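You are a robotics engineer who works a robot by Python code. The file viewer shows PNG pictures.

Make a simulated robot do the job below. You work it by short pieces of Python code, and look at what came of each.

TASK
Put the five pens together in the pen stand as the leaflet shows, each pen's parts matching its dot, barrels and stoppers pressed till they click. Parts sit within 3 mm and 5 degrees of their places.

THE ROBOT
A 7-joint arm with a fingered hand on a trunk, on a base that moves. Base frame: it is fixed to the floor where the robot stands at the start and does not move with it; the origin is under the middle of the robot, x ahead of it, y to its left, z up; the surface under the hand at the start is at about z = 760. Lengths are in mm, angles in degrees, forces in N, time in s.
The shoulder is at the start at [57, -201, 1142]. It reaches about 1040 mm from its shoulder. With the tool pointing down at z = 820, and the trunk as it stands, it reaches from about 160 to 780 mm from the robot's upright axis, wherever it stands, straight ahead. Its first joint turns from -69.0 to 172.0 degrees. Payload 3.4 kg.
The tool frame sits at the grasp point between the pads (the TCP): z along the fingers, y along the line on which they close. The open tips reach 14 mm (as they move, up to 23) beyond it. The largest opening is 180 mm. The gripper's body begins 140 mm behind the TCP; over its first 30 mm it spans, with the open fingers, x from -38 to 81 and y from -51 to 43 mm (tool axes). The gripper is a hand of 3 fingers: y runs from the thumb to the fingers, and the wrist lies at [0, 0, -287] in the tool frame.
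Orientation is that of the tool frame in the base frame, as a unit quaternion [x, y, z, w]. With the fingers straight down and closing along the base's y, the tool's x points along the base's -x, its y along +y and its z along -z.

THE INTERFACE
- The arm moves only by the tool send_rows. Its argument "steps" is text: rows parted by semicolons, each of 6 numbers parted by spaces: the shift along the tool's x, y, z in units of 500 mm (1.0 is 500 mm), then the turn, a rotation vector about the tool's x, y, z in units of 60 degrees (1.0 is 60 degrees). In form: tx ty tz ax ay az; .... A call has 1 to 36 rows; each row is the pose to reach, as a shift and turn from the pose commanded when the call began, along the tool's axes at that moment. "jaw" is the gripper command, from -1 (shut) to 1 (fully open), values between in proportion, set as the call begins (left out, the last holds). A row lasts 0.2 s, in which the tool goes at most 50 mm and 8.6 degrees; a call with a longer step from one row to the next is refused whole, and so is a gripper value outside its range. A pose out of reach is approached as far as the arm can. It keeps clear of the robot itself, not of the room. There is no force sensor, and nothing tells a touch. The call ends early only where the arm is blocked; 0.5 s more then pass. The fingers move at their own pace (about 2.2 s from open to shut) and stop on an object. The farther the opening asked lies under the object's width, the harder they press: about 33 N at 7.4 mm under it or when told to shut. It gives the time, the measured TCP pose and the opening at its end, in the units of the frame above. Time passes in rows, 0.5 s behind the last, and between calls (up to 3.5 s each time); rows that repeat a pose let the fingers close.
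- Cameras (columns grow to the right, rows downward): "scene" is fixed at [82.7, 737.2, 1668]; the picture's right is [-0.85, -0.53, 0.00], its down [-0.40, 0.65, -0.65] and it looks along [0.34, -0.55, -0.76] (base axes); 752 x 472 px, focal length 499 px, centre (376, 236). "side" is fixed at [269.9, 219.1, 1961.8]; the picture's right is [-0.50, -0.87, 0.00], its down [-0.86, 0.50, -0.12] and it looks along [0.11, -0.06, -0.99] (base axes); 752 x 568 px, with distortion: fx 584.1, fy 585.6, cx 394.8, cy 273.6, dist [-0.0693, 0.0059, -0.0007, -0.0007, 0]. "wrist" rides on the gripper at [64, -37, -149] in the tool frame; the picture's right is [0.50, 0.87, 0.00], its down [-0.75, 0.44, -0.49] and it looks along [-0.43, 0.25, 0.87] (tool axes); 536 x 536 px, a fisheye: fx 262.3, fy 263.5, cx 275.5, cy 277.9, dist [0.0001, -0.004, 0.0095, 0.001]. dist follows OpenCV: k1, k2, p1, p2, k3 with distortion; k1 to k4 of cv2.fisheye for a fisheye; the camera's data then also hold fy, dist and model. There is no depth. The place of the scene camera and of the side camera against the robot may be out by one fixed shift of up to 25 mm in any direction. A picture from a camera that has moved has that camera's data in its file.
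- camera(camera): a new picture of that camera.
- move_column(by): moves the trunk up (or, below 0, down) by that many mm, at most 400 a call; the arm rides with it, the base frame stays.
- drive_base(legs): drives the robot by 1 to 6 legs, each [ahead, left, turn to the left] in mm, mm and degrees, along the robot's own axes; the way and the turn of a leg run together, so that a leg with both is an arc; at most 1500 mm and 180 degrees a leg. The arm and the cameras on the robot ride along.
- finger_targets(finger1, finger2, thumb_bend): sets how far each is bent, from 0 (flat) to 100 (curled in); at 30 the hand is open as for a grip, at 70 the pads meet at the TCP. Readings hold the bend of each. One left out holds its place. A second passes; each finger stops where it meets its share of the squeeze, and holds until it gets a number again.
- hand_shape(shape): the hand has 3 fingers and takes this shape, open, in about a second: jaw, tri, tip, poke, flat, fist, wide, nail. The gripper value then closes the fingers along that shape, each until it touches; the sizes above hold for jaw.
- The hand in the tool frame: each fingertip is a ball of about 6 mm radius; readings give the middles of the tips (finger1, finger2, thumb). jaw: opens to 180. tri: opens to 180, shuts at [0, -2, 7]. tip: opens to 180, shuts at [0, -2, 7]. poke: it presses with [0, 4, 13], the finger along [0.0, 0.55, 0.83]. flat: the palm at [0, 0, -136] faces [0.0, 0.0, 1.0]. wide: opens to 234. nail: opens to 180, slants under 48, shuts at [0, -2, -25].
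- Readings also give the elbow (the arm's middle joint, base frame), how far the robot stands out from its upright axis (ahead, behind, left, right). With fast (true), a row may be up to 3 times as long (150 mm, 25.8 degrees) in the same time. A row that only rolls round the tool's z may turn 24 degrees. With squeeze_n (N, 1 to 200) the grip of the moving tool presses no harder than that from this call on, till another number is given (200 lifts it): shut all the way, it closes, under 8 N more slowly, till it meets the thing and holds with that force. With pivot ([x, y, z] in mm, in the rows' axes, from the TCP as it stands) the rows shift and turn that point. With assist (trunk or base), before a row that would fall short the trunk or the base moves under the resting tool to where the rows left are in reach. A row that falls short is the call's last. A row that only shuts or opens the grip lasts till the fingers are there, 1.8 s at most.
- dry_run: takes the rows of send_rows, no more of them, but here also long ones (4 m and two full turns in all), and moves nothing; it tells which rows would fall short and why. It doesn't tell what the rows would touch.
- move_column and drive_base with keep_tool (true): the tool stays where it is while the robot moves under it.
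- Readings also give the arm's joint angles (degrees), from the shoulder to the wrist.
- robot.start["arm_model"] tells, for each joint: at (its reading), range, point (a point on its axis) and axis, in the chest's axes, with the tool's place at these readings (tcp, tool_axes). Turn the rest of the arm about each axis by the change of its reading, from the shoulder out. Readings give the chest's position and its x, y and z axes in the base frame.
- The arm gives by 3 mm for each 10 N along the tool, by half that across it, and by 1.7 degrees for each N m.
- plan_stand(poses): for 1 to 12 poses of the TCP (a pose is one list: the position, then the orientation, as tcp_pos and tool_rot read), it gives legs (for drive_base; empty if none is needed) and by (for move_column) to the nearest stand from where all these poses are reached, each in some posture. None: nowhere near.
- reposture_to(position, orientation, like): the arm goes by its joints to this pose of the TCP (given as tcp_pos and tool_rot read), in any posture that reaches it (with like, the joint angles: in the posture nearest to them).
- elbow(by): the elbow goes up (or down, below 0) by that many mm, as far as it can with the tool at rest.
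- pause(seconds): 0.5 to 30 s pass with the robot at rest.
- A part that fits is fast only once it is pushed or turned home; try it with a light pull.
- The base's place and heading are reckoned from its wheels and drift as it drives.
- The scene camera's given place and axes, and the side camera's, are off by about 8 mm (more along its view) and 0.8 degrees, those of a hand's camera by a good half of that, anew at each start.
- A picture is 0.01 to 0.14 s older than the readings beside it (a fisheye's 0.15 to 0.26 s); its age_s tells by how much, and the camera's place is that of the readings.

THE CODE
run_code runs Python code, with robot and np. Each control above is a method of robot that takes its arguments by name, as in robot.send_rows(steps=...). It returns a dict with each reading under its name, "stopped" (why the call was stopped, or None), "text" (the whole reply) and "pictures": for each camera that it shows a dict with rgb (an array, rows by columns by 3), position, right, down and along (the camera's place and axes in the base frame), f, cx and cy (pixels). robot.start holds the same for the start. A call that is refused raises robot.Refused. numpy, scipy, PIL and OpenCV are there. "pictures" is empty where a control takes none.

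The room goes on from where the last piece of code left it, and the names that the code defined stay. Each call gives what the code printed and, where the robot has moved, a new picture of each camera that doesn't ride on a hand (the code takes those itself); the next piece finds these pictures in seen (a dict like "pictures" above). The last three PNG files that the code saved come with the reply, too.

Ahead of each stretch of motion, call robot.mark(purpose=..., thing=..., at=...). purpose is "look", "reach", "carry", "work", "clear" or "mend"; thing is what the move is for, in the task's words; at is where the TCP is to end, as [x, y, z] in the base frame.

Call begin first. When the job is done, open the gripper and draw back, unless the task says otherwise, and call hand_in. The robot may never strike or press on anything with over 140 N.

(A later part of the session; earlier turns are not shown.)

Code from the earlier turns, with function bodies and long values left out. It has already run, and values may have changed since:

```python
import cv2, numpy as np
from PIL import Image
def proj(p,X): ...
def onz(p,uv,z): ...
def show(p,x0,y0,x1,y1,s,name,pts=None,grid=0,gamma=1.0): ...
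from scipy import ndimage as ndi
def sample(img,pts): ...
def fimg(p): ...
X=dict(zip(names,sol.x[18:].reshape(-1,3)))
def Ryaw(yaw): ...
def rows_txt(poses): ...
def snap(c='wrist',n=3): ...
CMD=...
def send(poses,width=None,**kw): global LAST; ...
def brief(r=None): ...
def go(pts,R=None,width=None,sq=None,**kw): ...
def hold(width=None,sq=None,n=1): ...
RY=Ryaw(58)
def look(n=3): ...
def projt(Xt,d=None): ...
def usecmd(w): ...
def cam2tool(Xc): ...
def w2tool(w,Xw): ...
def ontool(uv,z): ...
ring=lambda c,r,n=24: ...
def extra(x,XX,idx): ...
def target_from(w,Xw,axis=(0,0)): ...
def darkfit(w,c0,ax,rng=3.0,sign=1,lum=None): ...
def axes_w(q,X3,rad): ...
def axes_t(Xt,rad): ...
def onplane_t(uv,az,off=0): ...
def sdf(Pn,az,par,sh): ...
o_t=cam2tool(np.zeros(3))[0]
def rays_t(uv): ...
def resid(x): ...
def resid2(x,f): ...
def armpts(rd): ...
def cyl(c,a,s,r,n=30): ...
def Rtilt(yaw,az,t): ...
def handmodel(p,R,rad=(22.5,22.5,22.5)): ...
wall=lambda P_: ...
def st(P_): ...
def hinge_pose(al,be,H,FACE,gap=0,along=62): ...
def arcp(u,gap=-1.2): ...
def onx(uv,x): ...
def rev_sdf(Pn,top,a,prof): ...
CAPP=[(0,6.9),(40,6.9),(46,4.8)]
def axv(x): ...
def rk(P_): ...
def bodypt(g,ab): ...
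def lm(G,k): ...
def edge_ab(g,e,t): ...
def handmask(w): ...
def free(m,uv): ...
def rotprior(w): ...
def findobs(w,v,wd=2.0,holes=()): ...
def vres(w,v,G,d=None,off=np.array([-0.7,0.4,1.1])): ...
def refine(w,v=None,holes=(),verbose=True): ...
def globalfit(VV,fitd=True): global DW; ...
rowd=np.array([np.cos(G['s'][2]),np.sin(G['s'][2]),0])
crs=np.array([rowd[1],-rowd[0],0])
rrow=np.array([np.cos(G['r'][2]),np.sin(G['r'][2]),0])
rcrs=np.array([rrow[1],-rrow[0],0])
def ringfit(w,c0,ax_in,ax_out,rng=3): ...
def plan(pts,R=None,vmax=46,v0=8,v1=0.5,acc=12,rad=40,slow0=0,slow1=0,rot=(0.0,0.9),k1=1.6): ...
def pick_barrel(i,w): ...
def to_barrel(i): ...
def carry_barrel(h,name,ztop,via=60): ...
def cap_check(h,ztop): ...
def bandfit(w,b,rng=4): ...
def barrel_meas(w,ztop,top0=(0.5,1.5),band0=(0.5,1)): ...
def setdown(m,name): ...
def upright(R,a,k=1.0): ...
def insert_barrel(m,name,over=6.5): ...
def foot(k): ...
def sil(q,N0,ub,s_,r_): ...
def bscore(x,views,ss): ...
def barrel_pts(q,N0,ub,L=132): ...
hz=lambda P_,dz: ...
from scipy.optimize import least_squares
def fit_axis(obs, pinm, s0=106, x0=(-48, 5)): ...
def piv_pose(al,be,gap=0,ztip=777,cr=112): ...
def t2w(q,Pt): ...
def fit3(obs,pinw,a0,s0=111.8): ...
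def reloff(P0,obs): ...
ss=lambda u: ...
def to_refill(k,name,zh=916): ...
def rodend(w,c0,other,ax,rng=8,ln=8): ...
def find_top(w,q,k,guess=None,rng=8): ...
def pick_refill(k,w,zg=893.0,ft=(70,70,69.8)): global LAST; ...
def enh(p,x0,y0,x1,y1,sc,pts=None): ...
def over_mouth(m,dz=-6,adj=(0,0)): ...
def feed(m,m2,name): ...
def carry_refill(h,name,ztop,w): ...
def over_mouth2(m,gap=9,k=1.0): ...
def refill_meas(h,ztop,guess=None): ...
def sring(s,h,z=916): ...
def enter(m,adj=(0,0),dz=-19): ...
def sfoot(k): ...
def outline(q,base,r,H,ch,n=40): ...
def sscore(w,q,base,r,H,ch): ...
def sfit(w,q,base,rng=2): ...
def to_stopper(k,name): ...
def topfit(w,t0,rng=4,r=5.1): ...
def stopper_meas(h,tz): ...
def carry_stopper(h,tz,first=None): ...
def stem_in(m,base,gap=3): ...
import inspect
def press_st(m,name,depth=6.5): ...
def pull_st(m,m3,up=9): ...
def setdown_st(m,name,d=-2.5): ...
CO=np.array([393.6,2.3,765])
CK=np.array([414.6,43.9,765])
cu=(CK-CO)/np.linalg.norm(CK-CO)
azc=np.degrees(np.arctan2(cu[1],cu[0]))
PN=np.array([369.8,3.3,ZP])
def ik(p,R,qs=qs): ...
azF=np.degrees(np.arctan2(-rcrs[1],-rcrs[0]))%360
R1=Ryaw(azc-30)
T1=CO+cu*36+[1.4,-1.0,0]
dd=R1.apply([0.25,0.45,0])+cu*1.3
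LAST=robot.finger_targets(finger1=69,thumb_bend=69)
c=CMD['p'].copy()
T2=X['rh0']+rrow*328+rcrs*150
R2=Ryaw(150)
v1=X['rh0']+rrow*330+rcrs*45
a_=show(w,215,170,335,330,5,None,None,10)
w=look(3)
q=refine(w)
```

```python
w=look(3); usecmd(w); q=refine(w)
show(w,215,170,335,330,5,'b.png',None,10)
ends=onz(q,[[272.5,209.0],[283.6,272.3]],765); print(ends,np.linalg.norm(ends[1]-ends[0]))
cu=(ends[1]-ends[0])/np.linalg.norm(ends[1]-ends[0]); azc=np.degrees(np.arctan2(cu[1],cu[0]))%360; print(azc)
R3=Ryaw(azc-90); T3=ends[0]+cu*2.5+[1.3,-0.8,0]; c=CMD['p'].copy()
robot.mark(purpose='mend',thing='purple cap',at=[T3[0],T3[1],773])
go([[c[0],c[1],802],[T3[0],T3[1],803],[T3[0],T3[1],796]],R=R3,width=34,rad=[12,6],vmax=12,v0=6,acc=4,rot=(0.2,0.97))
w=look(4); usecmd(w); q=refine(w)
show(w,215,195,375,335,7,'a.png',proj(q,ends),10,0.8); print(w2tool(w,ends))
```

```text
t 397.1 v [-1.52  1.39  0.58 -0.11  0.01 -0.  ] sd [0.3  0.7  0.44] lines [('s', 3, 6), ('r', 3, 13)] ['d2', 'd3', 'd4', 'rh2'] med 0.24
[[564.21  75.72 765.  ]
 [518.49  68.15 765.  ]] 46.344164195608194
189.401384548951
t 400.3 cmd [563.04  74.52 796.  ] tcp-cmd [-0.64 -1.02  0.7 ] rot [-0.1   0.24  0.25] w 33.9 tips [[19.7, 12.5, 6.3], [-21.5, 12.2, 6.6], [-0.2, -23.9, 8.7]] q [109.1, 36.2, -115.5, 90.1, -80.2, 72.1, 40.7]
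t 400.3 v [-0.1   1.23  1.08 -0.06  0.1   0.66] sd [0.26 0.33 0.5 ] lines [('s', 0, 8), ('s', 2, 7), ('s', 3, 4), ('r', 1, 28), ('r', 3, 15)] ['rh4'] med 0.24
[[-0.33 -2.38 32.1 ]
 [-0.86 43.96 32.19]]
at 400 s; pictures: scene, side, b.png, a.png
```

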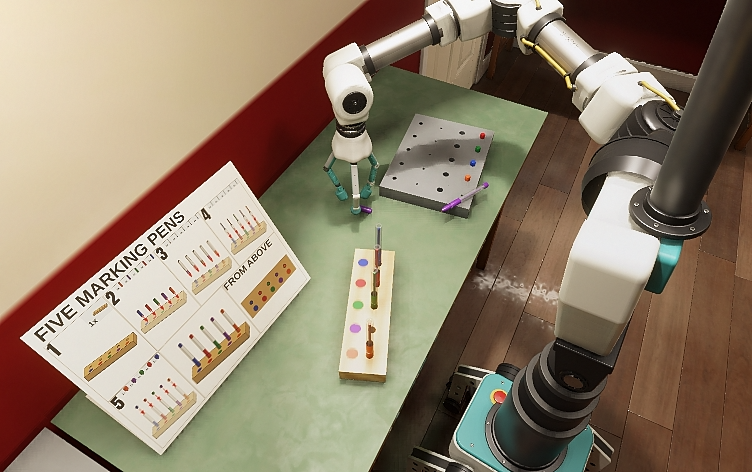

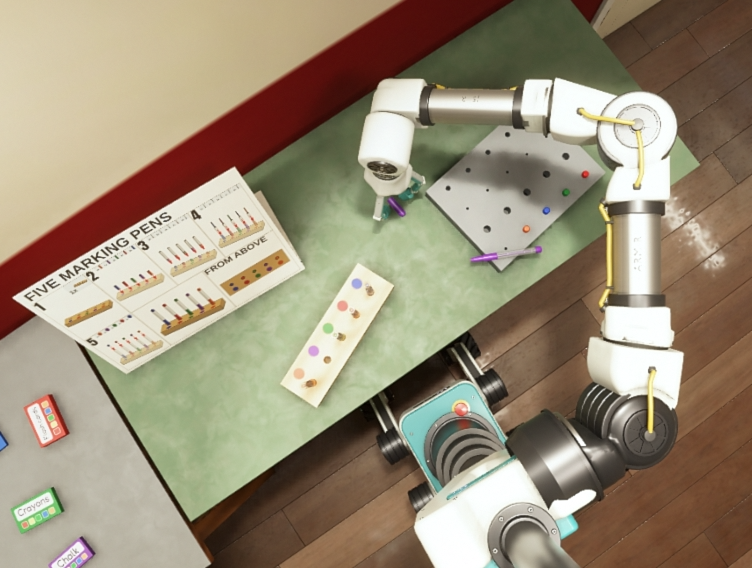

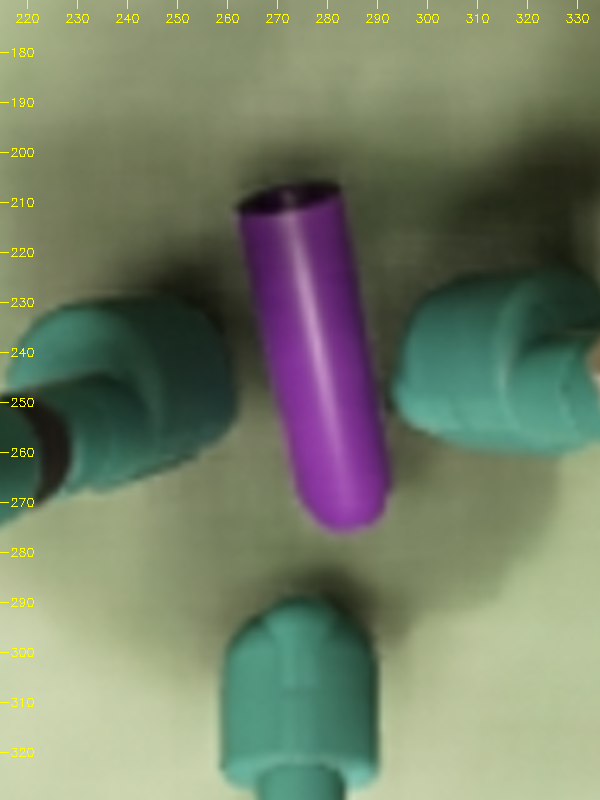

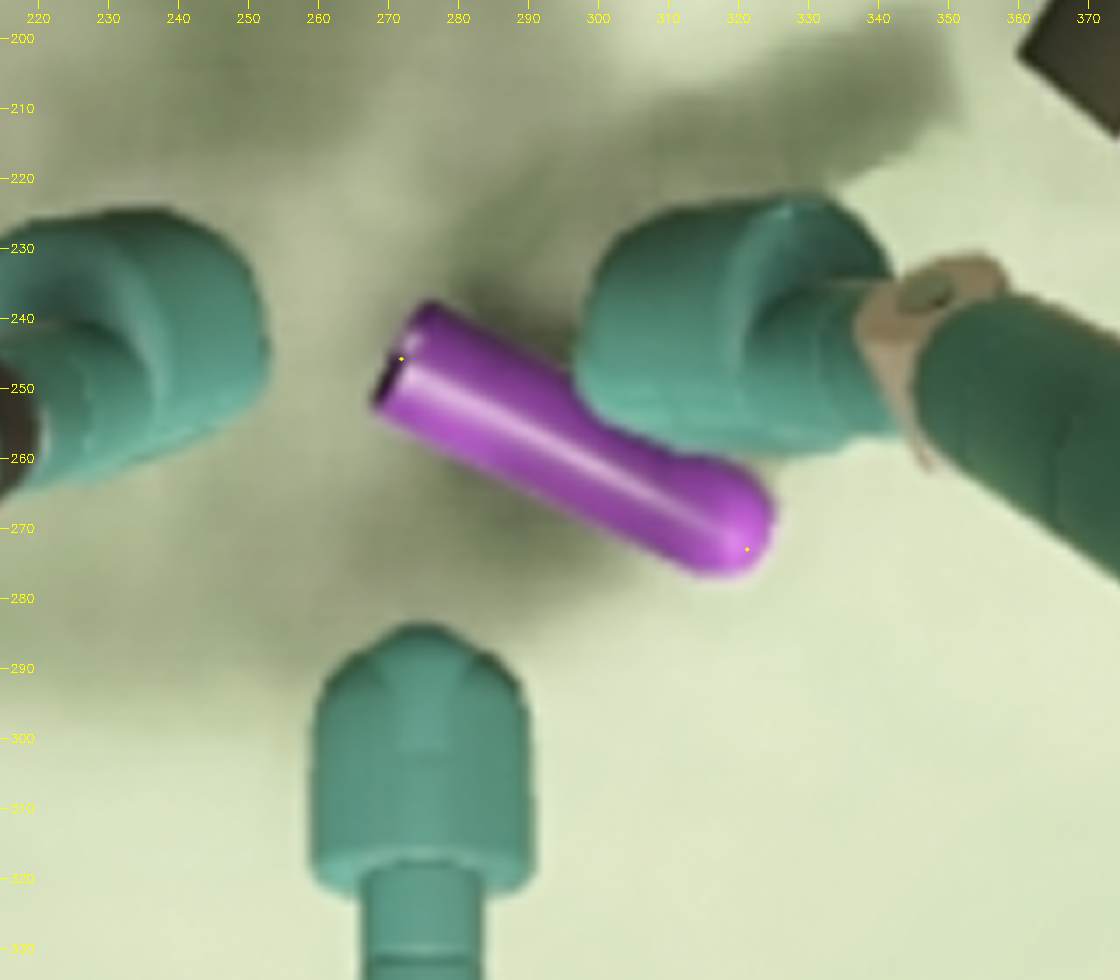

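```python
et=ontool([[272.0,245.0],[322.0,270.5]],32.1); print(et,np.linalg.norm(et[1]-et[0]))
dirt=(et[1]-et[0])/np.linalg.norm(et[1]-et[0]); pin=et[0]+10*dirt
dd=CMD['R'].apply([pin[0]+0.3,pin[1]-6.5,0]); T=CMD['p']+dd; print(dd,T)
go([[T[0],T[1],789],[T[0],T[1],773.0]],rad=4,vmax=9,v0=4,acc=3,sq=8)
w=look(3); usecmd(w); q=refine(w); a_=show(w,215,195,375,335,5,None,None,10,0.8); print(w2tool(w,ends))
LAST=robot.finger_targets(finger1=71,finger2=71); brief(); print(LAST['bend'])
w=look(3); usecmd(w); q=refine(w); b_=show(w,215,195,375,335,5,None,None,10,0.8)
Image.fromarray(np.hstack([a_,b_])).save('a.png')
```

```text
[[ 0.28 -2.59 32.1 ]
 [ 1.36 43.16 32.1 ]] 45.7622234027602
[-0.76 -0.95  0.  ] [562.28  73.56 796.  ]
t 401.6 cmd [562.28  73.56 773.  ] tcp-cmd [-2.08 -0.46  2.6 ] rot [-0.1   0.24  0.25] w 33.9 tips [[19.7, 12.5, 6.3], [-21.5, 12.2, 6.6], [-0.2, -23.9, 8.7]] q [108.0, 35.7, -117.2, 90.0, -80.9, 69.6, 40.9]
t 401.6 v [-0.6   1.27  1.64 -0.1   0.23  0.35] sd [0.21 0.3  0.65] lines [('s', 0, 8), ('r', 1, 26), ('r', 3, 13)] ['rh4'] med 0.21
[[-0.86 -3.76  9.72]
 [-1.15 42.58  9.92]]
t 402.8 cmd [562.28  73.56 773.  ] tcp-cmd [-2.28 -0.66  2.4 ] rot [-0.1   0.24  0.25] w 17.3 tips [[13.1, 6.1, 7.7], [-11.7, 6.0, 8.3], [-0.2, -23.9, 8.7]] q [108.0, 35.7, -117.2, 90.0, -80.9, 69.6, 40.9]
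[66.0, 67.0, 63.0]
t 402.8 v [-0.8   0.83  0.5  -0.1   0.2   0.34] sd [0.21 0.27 0.6 ] lines [('s', 0, 8), ('r', 1, 31), ('r', 3, 13)] ['rh4'] med 0.21
at 403 s; pictures: scene, side, a.png
```

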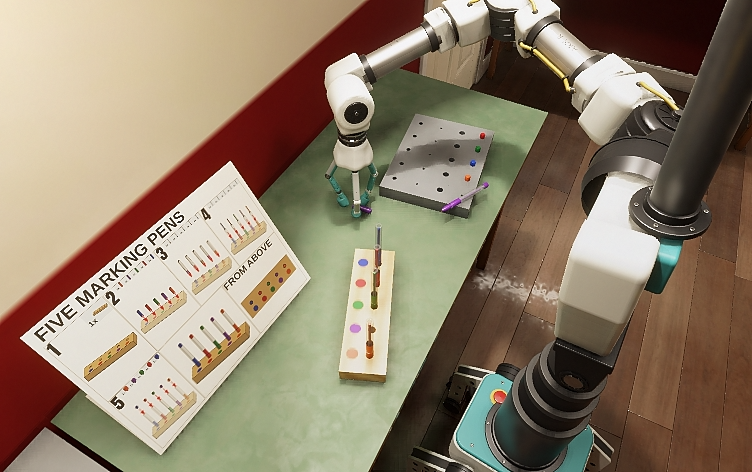

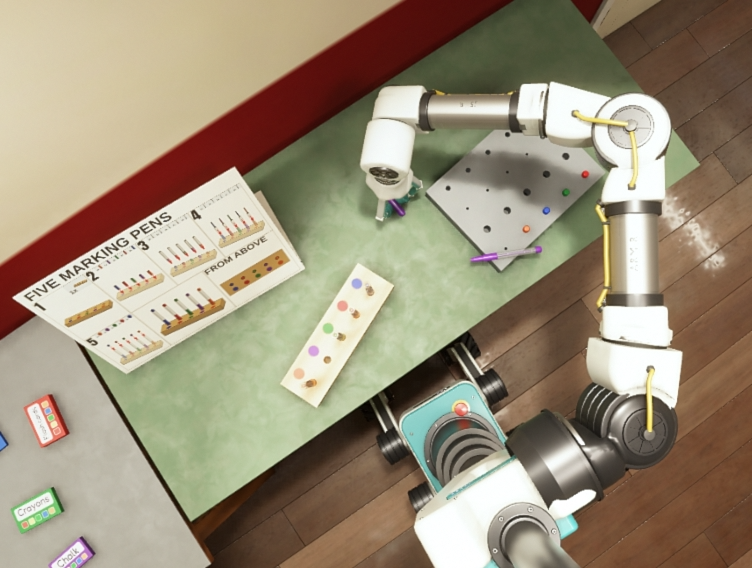

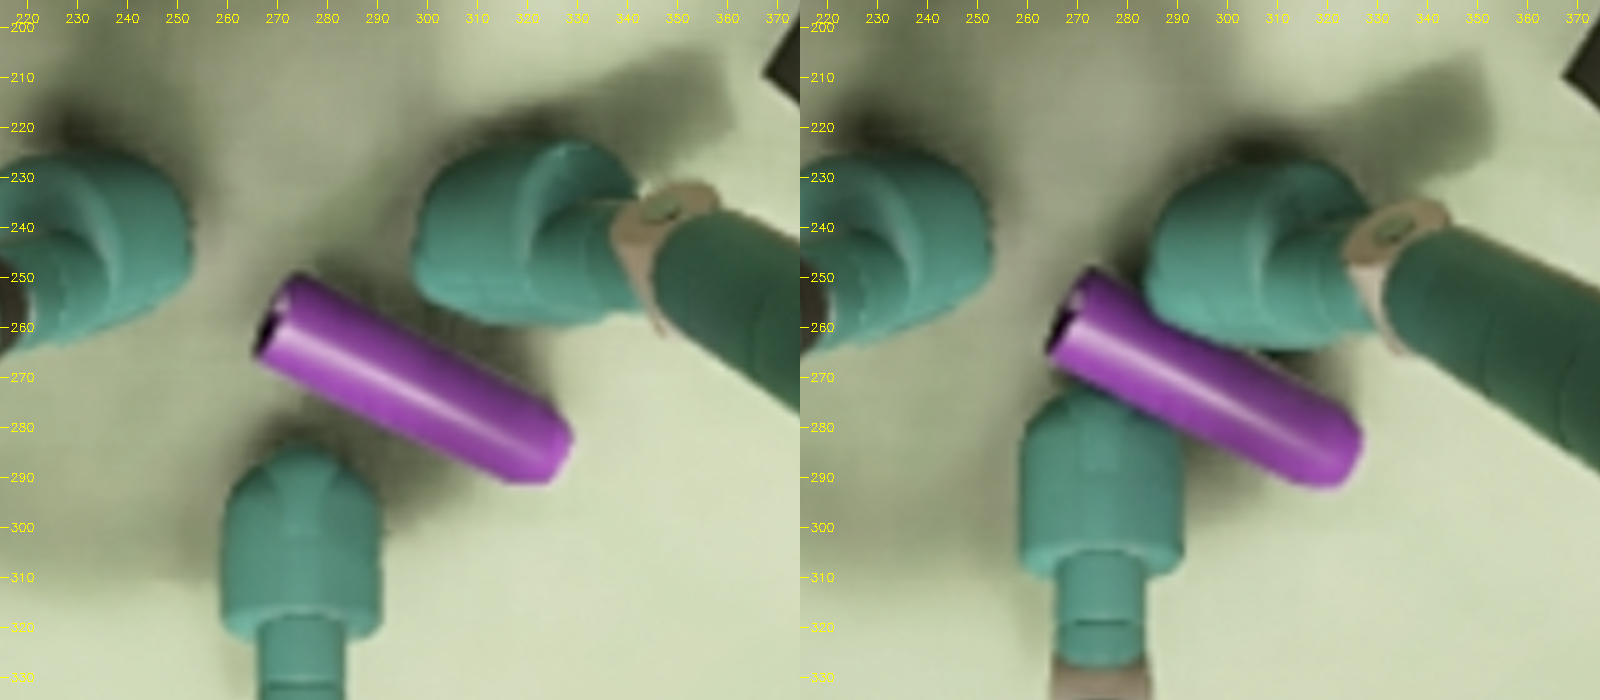

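```python
PINc=np.array([0.5,6.0,8.5]); Lc=35.5
def cpose(al,be,H,gap=0,along=228):
    a_=np.radians(al); D=max(Lc*np.cos(a_)+4.8*np.sin(a_),(Lc-6)*np.cos(a_)+6.9*np.sin(a_))+gap
    pin=X['rh0']+rrow*along+rcrs*(140.3+D); pin[2]=758+H
    R=Rtilt(azF-90,azF,be); return pin-R.apply(PINc)-np.array([-1.0,0.8,0.8]),R
p0,Ra=cpose(45,45,47.5,7); c=CMD['p'].copy(); print(p0,rk(p0))
P=plan([c+[0,0,45]+rcrs*4,p0+rcrs*14+[0,0,22],p0],Ra,rad=[28,22],vmax=22,v0=3,acc=4,rot=(0.18,0.9))
for p_,R_ in P: tip=p_+R_.apply(PINc+[0,Lc,0]); print(np.round(rk(tip)[0]),round(tip[2]),end='; ')
r=robot.dry_run(steps=rows_txt(P)); print(r['text'][:200]); assert 'every row is in reach' in r['text']
robot.mark(purpose='mend',thing='purple cap',at=p0.tolist())
send(P); brief()
w=look(4); usecmd(w); q=refine(w)
show(w,215,195,375,335,7,'a.png',projt(np.array([PINc+[0,-10.5,0],PINc+[0,Lc,0]])),10,0.8)
Image.fromarray(w['rgb']).resize((1072,1072),Image.BICUBIC).save('b.png')
```

```text
[576.37 -19.45 814.95] [[227.5  174.83]]
[323. 140.] 769; [323. 141.] 778; [322. 142.] 789; [315. 144.] 801; [298. 147.] 806; [277. 150.] 806; [257. 154.] 805; [240. 158.] 803; [229. 157.] 794; [227. 154.] 785; [227. 152.] 781; [227. 151.] 780; every row is in reach
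fingertips at the last pose, as now bent (base frame): [[579.0, -32.0, 807.0], [574.0, -9.0, 807.0], [597.0, -15.0, 829.0]]
t 405.6 cmd [576.37 -19.45 814.95] tcp-cmd [-0.97  0.35  2.15] rot [-0.12  0.04  0.32] w 16.7 tips [[12.5, 6.8, 7.1], [-11.7, 6.0, 8.3], [-0.2, -23.9, 8.7]] q [111.8, 67.9, -118.8, 126.6, -137.6, 48.4, 66.9]
t 405.6 v [ 1.1   1.69  3.33 -0.34  0.01  0.3 ] sd [0.44 0.17 0.25] lines [('s', 0, 9), ('r', 1, 7), ('r', 3, 20)] ['d0', 'rh4'] med 0.23
at 406 s; pictures: scene, side, a.png, b.png
```

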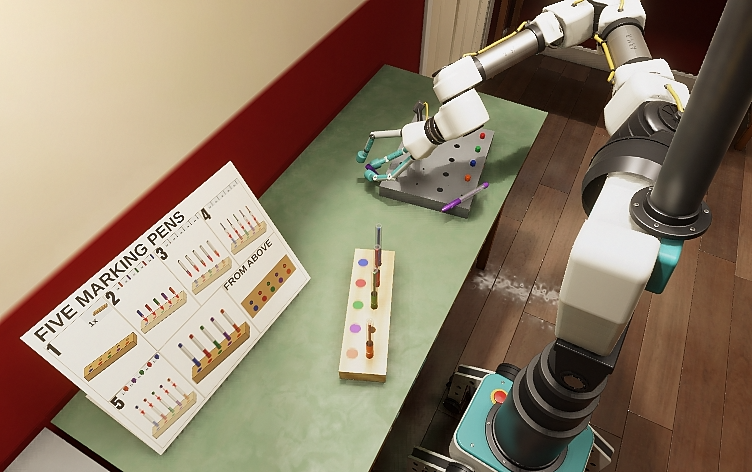

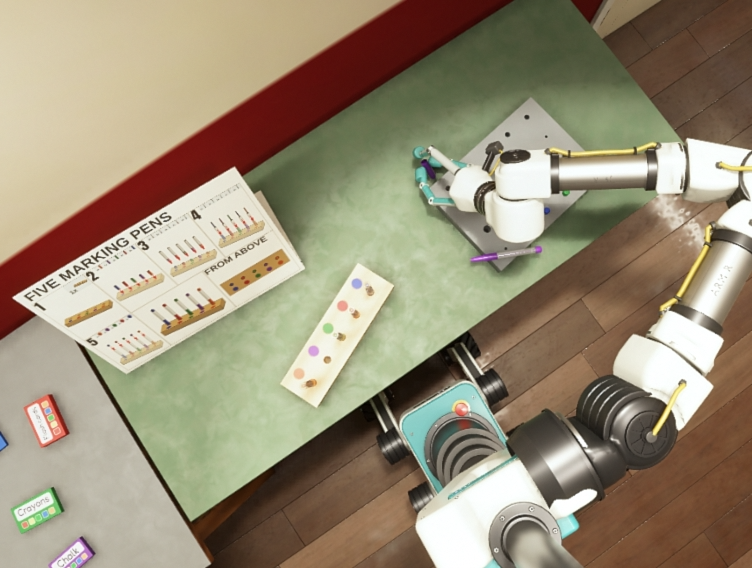

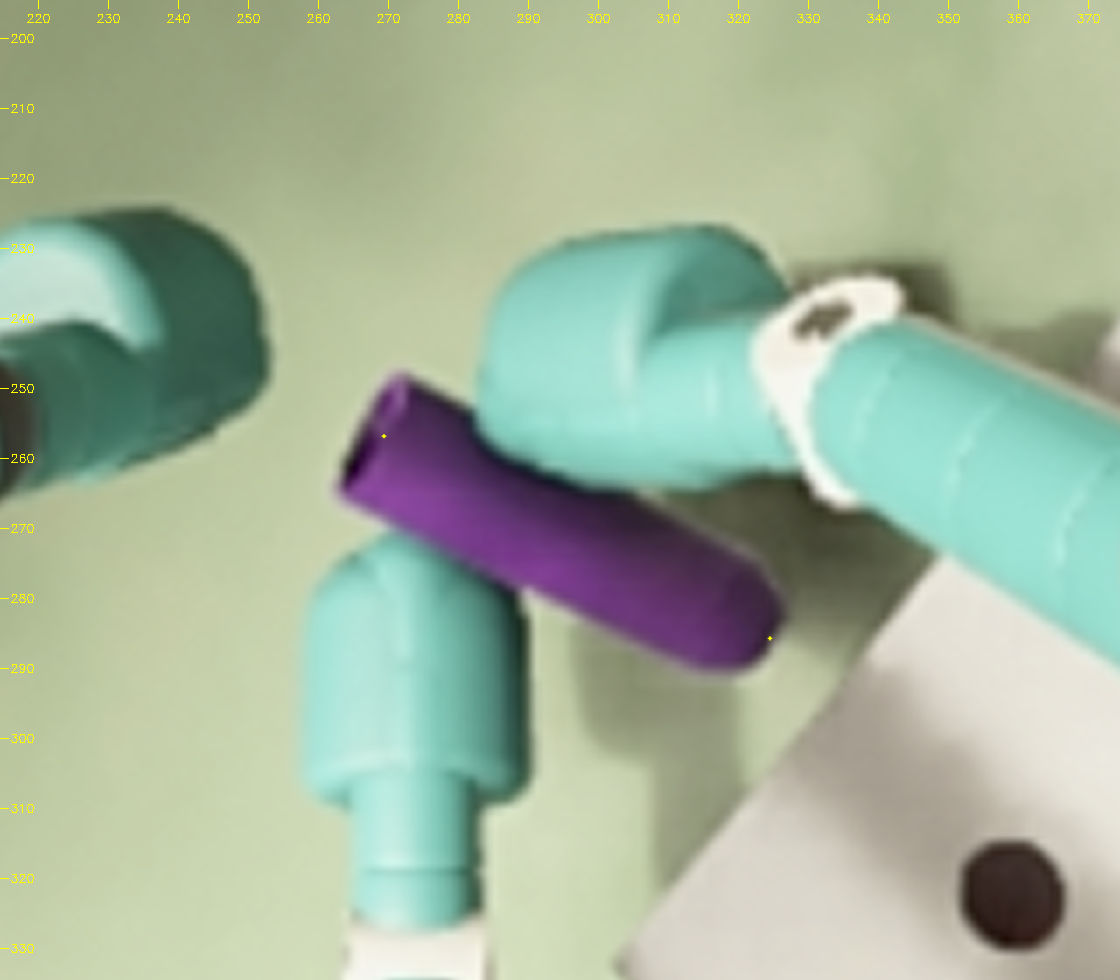

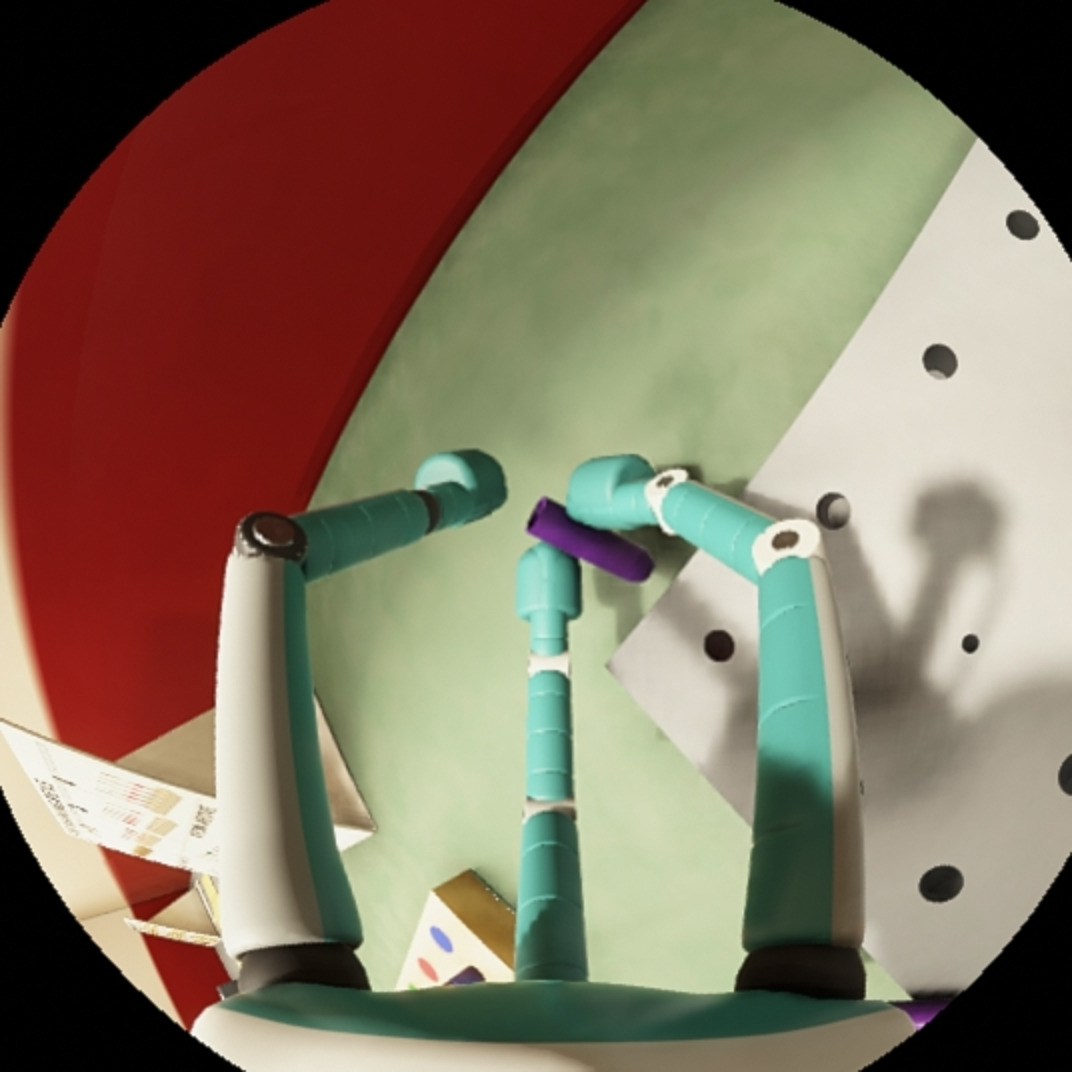

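```python
Lc=34.5
def arcc(u,gap): return cpose(45+45*u,45-45*u,46.5+9.5*np.sin(np.pi/2*min(u,1)),gap)
robot.mark(purpose='mend',thing='purple cap',at=arcc(1,-3)[0].tolist())
send([arcc(0,3),arcc(0,-0.3)]+[arcc(u_,-1.5) for u_ in np.arange(1,8)/14]); brief()
w=look(4); usecmd(w); q=refine(w)
s=snap('scene',4)
Image.fromarray(np.hstack([show(w,235,215,345,315,8,None,None,10,0.8),show(s,345,145,405,225,10,None,None,10)])).save('a.png')
```

```text
t 407.9 cmd [561.43 -22.76 820.57] tcp-cmd [-1.83 -0.24  2.23] rot [0.02 0.09 0.29] w 16.7 tips [[12.5, 6.8, 7.1], [-11.7, 6.0, 8.3], [-0.2, -23.9, 8.7]] q [117.8, 59.5, -121.4, 112.5, -101.5, 56.8, 43.7]
t 407.9 v [-1.85  0.89  0.64 -0.08 -0.82  0.31] sd [0.42 0.17 0.36] lines [('s', 0, 9), ('s', 3, 8), ('r', 1, 9), ('r', 2, 8), ('r', 3, 19)] ['d0', 'd1', 'rh3'] med 0.26
at 408 s; pictures: scene, side, a.png
```

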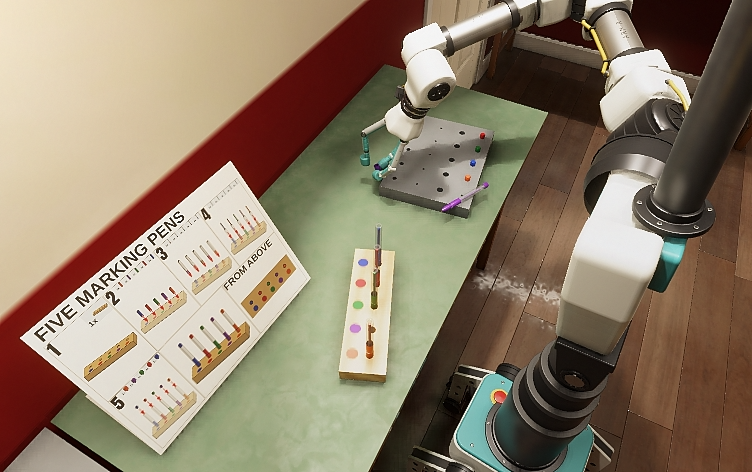

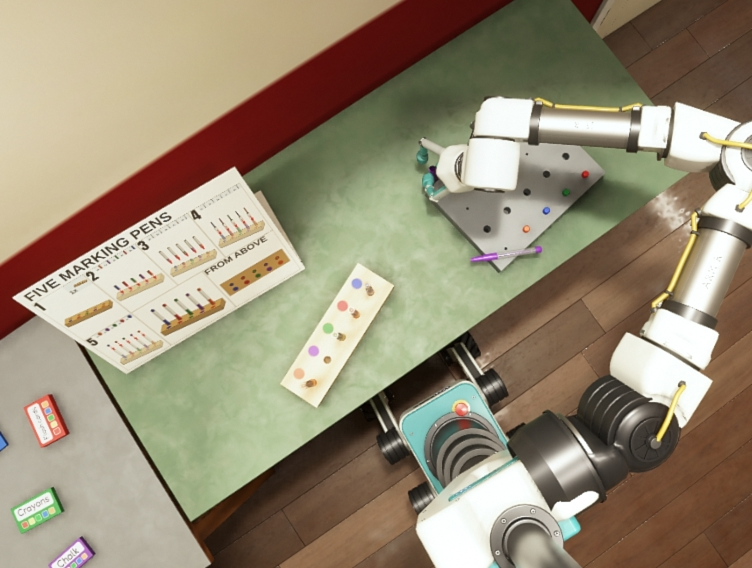

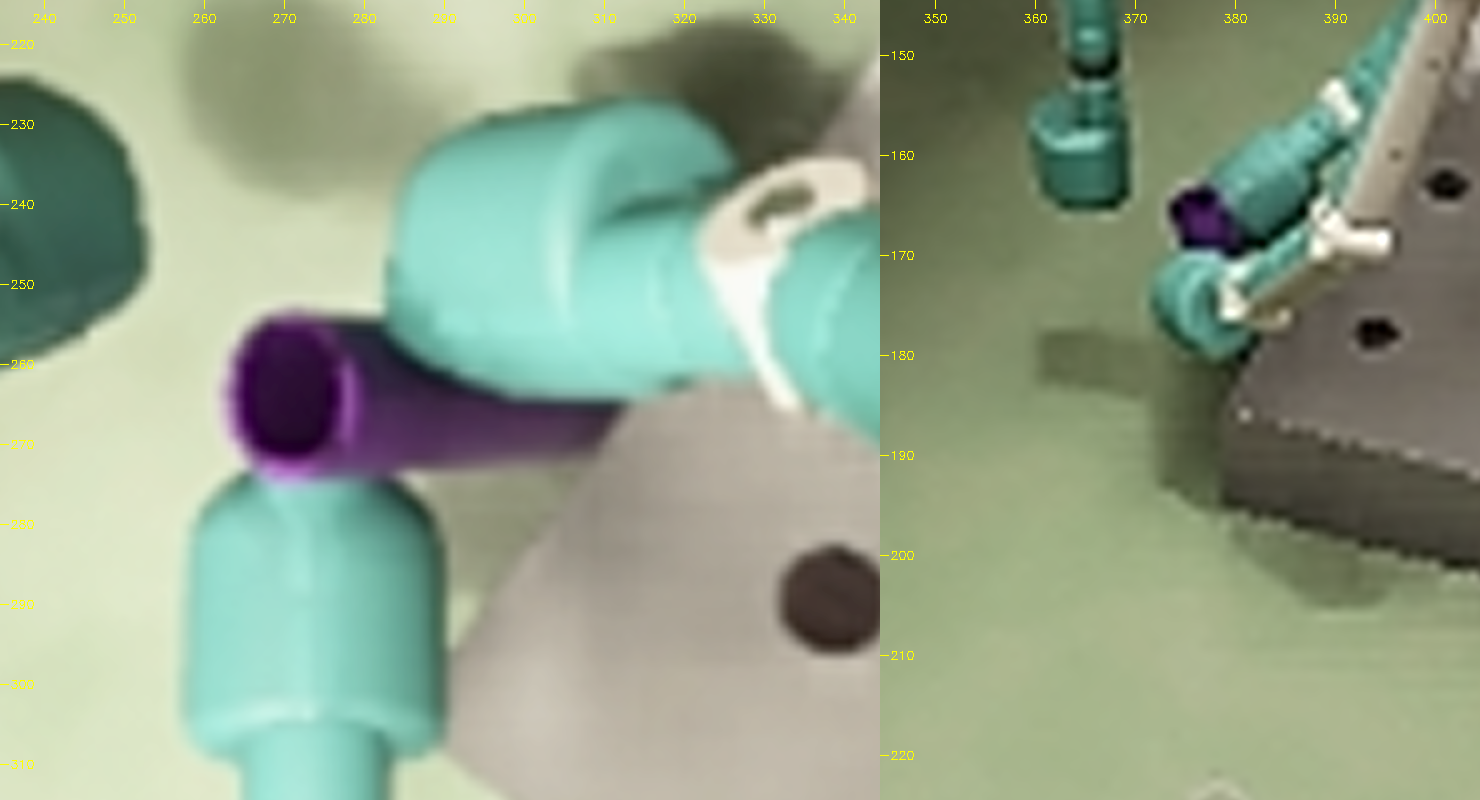

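```python
print(onx([[270.7,263.7],[305,263.3]],0.2))
send([arcc(u_,-1.5-2.5*(u_-0.5)/0.5) for u_ in np.arange(8,15)/14]+[arcc(1,-4)]); brief()
w=look(4); usecmd(w); q=refine(w)
s=snap('scene',4)
Image.fromarray(np.hstack([show(w,235,215,345,315,8,None,None,10,0.8),show(s,345,145,405,225,10,None,None,10)])).save('a.png')
```

```text
[[  0.2   -4.15 -68.97]
 [  0.2   13.93 -59.09]]
t 409.8 cmd [552.13 -24.82 821.7 ] tcp-cmd [-1.03 -0.48  1.6 ] rot [ 0.02 -0.16  0.28] w 16.7 tips [[12.5, 6.8, 7.1], [-11.7, 6.0, 8.3], [-0.2, -23.9, 8.7]] q [114.8, 48.5, -119.9, 94.2, -79.5, 73.2, 28.5]
t 409.8 v [-2.1   1.    0.05  0.18 -0.43  0.23] sd [0.28 0.24 0.36] lines [('s', 0, 11), ('s', 3, 6), ('r', 1, 14), ('r', 2, 14), ('r', 3, 22)] ['d0', 'd1', 'rh1', 'rh2', 'rh3'] med 0.27
at 410 s; pictures: scene, side, a.png
```

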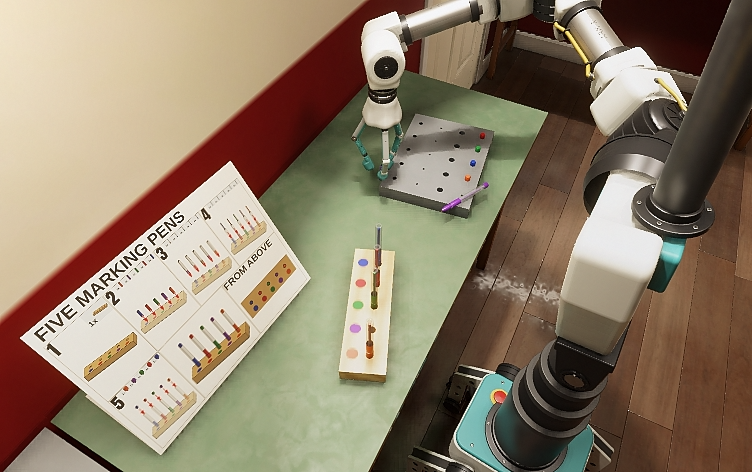

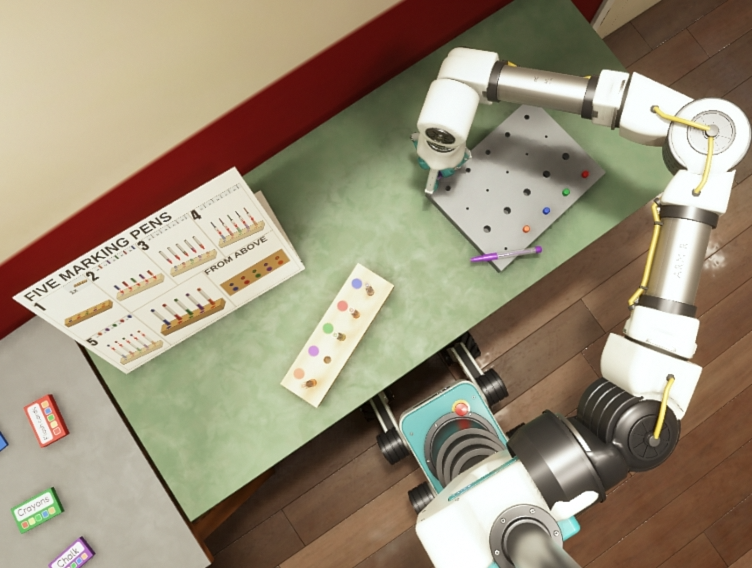

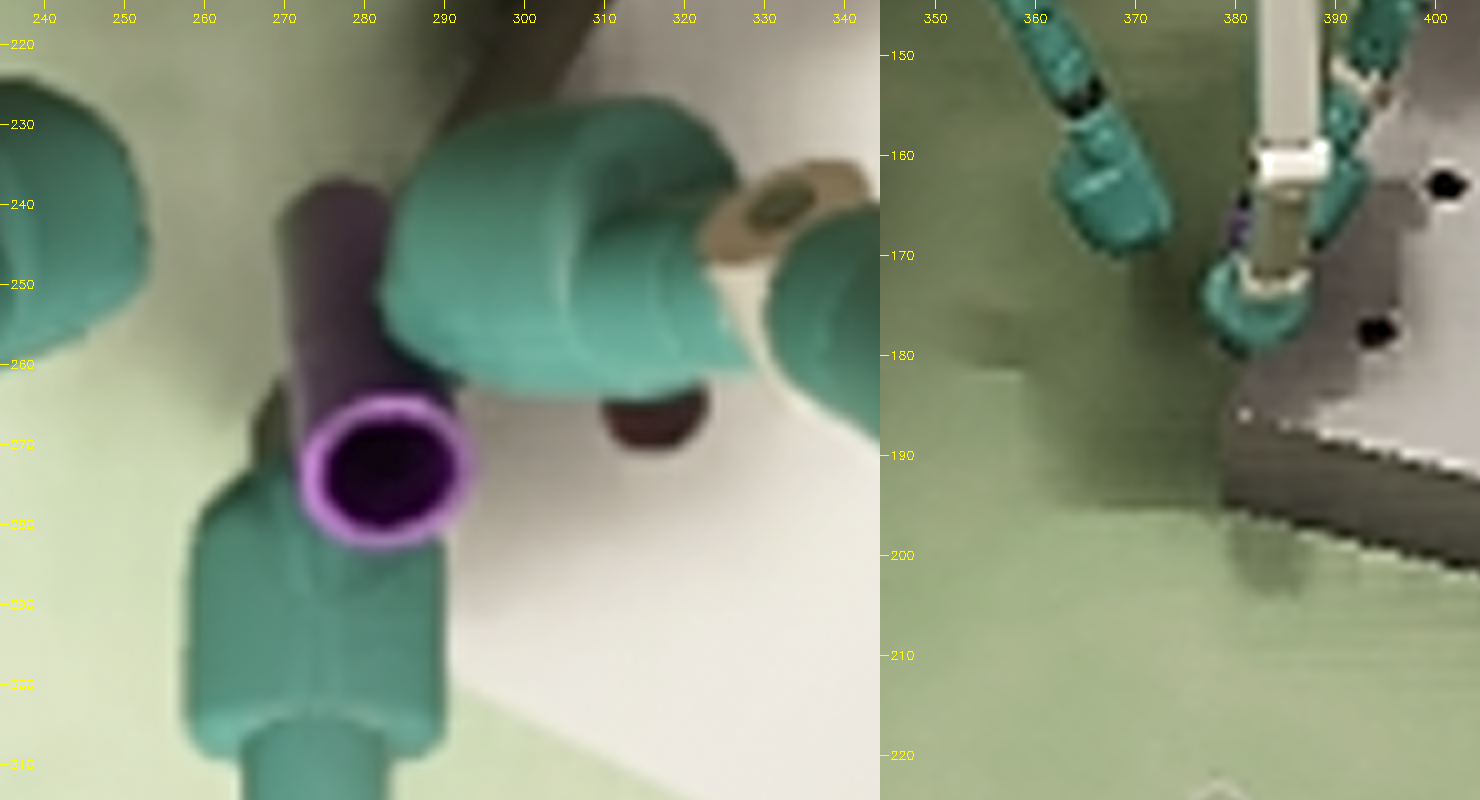

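```python
R4=Ryaw(np.degrees(np.arctan2(rowd[1],rowd[0]))); c=CMD['p'].copy(); ph=X['h3']-R4.apply([0.2,3.5,0])+[1.0,-0.8,0]
robot.mark(purpose='mend',thing='purple cap',at=[ph[0],ph[1],822])
v=ph+crs*75-rowd*30
go([c+rcrs*14+[0,0,30],[v[0]+45,v[1]-95,975],[ph[0],ph[1],985],[ph[0],ph[1],925]],R=R4,rad=[14,80,36],vmax=38,acc=6,v0=4,rot=(0.1,0.7))
w=look(4); usecmd(w); q=refine(w)
print('neighbours',w2tool(w,X['h2']+[0,0,121]),w2tool(w,X['h4']+[0,0,121]),'hole',w2tool(w,X['h3']))
s=snap('scene',4)
Image.fromarray(np.hstack([show(w,245,195,325,295,9,None,proj(q,ring(X['h3'],7.3)),10,0.8),show(s,335,250,415,340,10,None,None,10)])).save('a.png')
Image.fromarray(w['rgb']).resize((1072,1072),Image.BICUBIC).save('b.png')
```

```text
t 414.4 cmd [346.02 343.67 925.  ] tcp-cmd [-3.22  1.03  3.  ] rot [-0.04  0.16  0.15] w 16.7 tips [[12.5, 6.8, 7.1], [-11.7, 6.0, 8.3], [-0.2, -23.9, 8.7]] q [125.4, 3.6, -105.9, 103.7, -64.5, 71.5, 64.1]
t 414.4 v [-1.41  1.22  0.51 -0.04  0.15  0.26] sd [0.82 0.78 0.29] lines [('s', 0, 13), ('s', 2, 23), ('s', 3, 29)] ['d0', 'd1', 'd2', 'd3'] med 0.21
neighbours [[52.55  2.84  9.68]] [[-51.19   2.37   9.74]] hole [[  0.76   2.29 130.71]]
at 414 s; pictures: scene, side, a.png, b.png
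```

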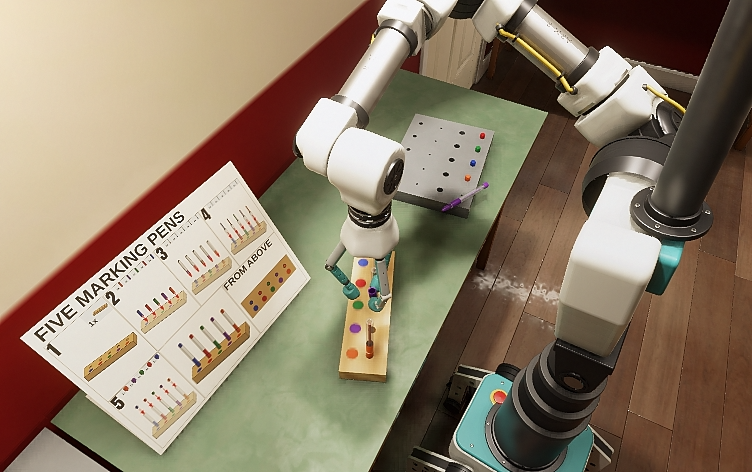

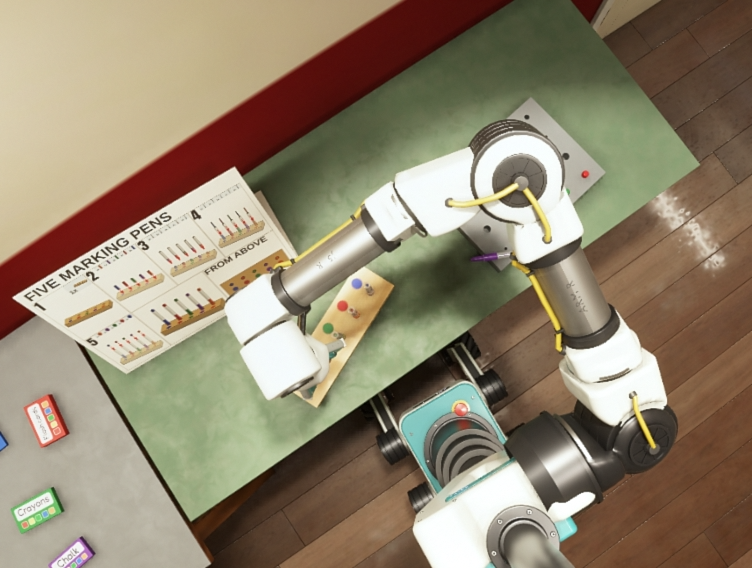

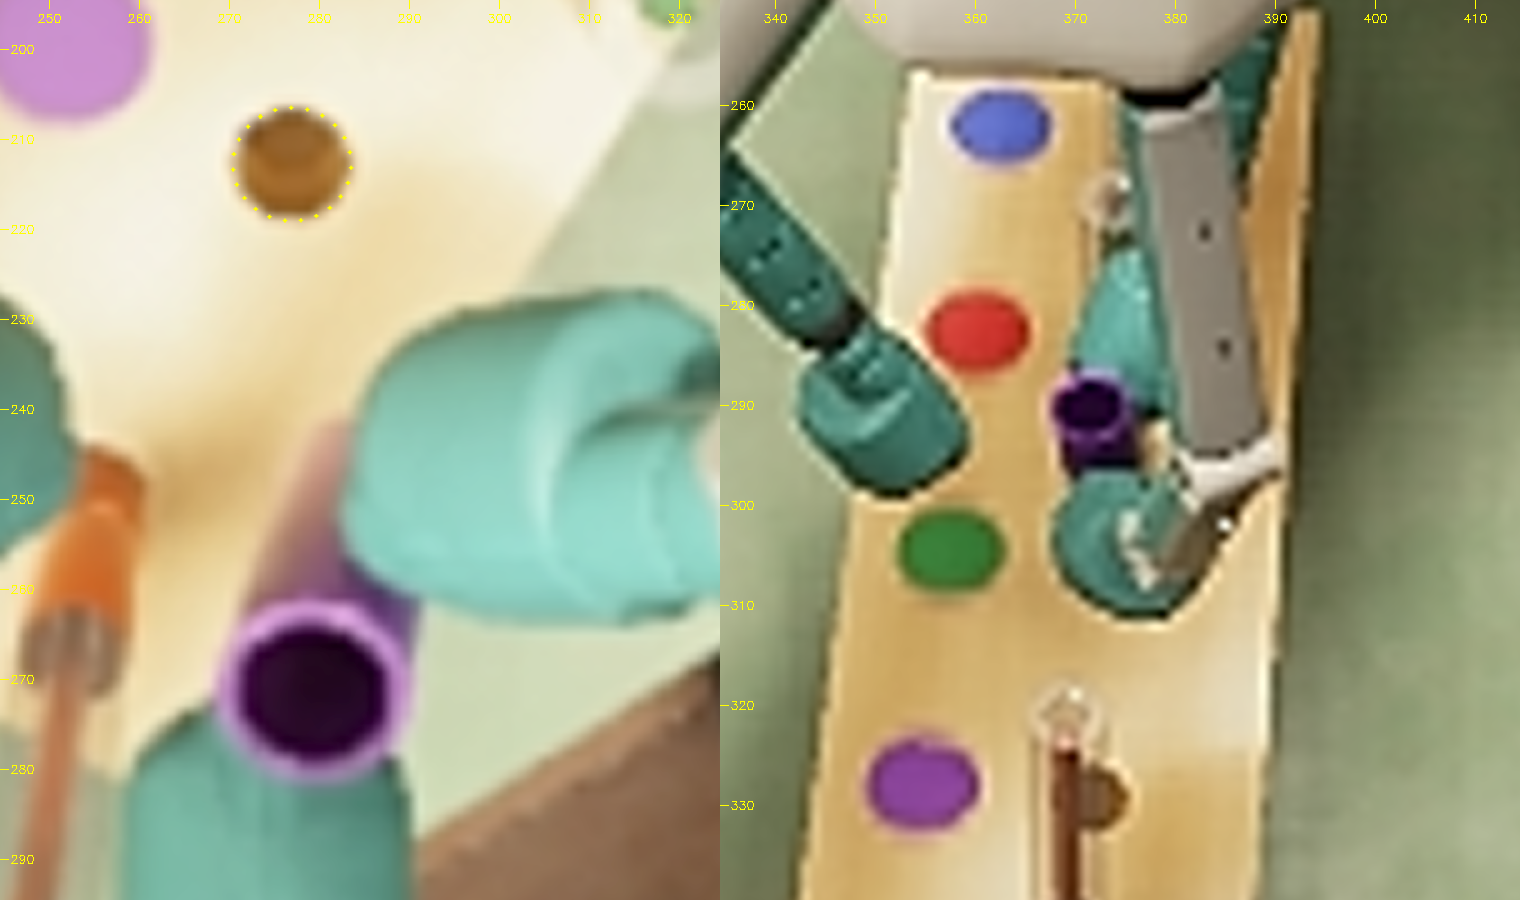

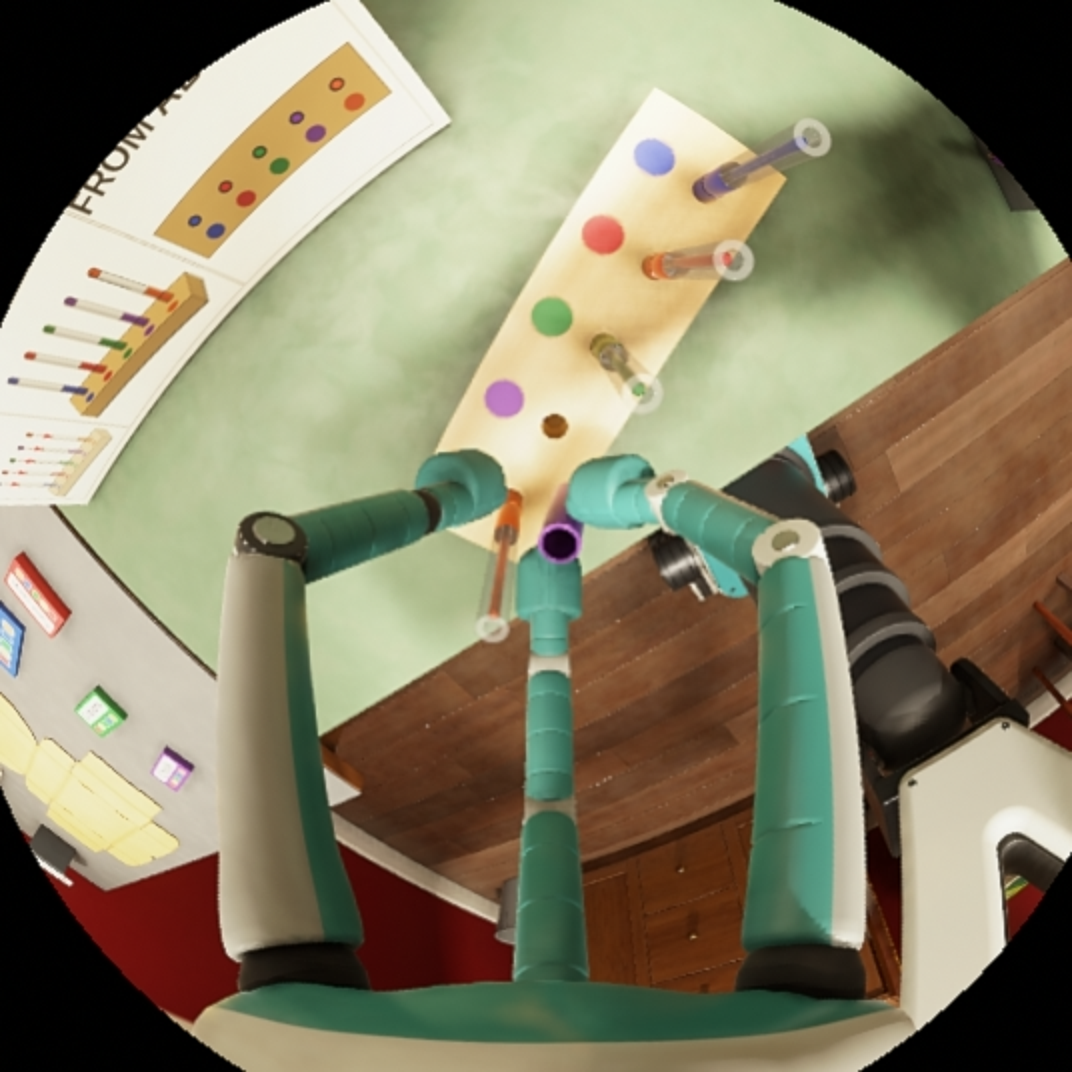

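```python
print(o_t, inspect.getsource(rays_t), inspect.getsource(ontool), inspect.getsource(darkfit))
o_t=cam2tool(np.zeros(3))[0]
def capaxis(w,m0,sil0):
    o=darkfit(w,m0,axes_t([0,3,-2],5.3),3); f=fimg(w); sil=[]
    for c0,dr in sil0:
        dr=np.array(dr,float); dr/=np.linalg.norm(dr); s_=np.arange(-2.5,2.5,0.1); pr=sample(f,np.array(c0)+s_[:,None]*dr); g=np.linalg.norm(ndi.gaussian_filter1d(pr,4,axis=0,order=1),axis=1); sil.append(np.array(c0)+s_[g.argmax()]*dr)
    sil=np.array(sil); tt2=np.arange(150,230,0.25); Pn=o_t+rays_t(sil)[:,None,:]*tt2[None,:,None]; out=[]
    for zt in [-4,-2.5,-1]:
        top=ontool(o[0],zt)[0]
        s_=least_squares(lambda x:rev_sdf(Pn,top,axv(x),CAPP).min(1),[0.5,12],diff_step=1e-2,x_scale=1); print(zt,top,s_.x,np.round(s_.fun,2),top+46*axv(s_.x)); out.append((top,axv(s_.x)))
    return o,sil,out
o,sil,out=capaxis(w,(279.4,271.4),[((271.7,260),(-1,-0.35)),((273.2,256),(-1,-0.35)),((274.8,252),(-1,-0.35)),((276.3,248),(-1,-0.35)),((278,244.5),(-1,-0.6)),((280,242),(-0.6,-1)),((282,241.3),(-0.1,-1)),((291.2,263.5),(1,0.1))])
show(w,255,230,305,290,16,'a.png',np.vstack([sil,o[0]]),5,1.0);
```

```text
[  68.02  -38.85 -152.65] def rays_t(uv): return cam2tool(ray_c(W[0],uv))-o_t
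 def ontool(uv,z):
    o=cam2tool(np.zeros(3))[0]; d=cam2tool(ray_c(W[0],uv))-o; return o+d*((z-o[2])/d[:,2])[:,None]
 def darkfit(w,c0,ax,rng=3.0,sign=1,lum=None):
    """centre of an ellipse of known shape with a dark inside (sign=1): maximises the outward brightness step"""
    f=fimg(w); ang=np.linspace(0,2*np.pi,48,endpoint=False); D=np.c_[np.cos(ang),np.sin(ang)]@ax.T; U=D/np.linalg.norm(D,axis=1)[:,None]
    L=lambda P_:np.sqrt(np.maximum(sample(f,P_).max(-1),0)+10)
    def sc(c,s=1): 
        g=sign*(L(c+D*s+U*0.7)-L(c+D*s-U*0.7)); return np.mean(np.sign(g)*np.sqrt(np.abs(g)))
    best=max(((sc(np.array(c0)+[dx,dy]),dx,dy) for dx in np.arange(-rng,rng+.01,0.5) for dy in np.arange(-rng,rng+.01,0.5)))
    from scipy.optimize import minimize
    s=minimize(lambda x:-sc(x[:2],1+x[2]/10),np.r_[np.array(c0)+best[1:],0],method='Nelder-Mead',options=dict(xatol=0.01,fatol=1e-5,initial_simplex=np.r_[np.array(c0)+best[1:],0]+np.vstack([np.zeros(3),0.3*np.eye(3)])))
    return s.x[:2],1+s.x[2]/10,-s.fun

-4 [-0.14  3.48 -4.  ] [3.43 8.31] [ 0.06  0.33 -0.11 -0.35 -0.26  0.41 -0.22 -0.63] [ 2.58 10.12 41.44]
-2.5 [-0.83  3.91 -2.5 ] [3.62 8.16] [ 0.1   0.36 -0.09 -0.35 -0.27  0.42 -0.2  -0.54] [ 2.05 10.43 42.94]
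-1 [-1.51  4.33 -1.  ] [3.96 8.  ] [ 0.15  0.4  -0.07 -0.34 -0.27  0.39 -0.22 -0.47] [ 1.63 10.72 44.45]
at 414 s; pictures: a.png
```

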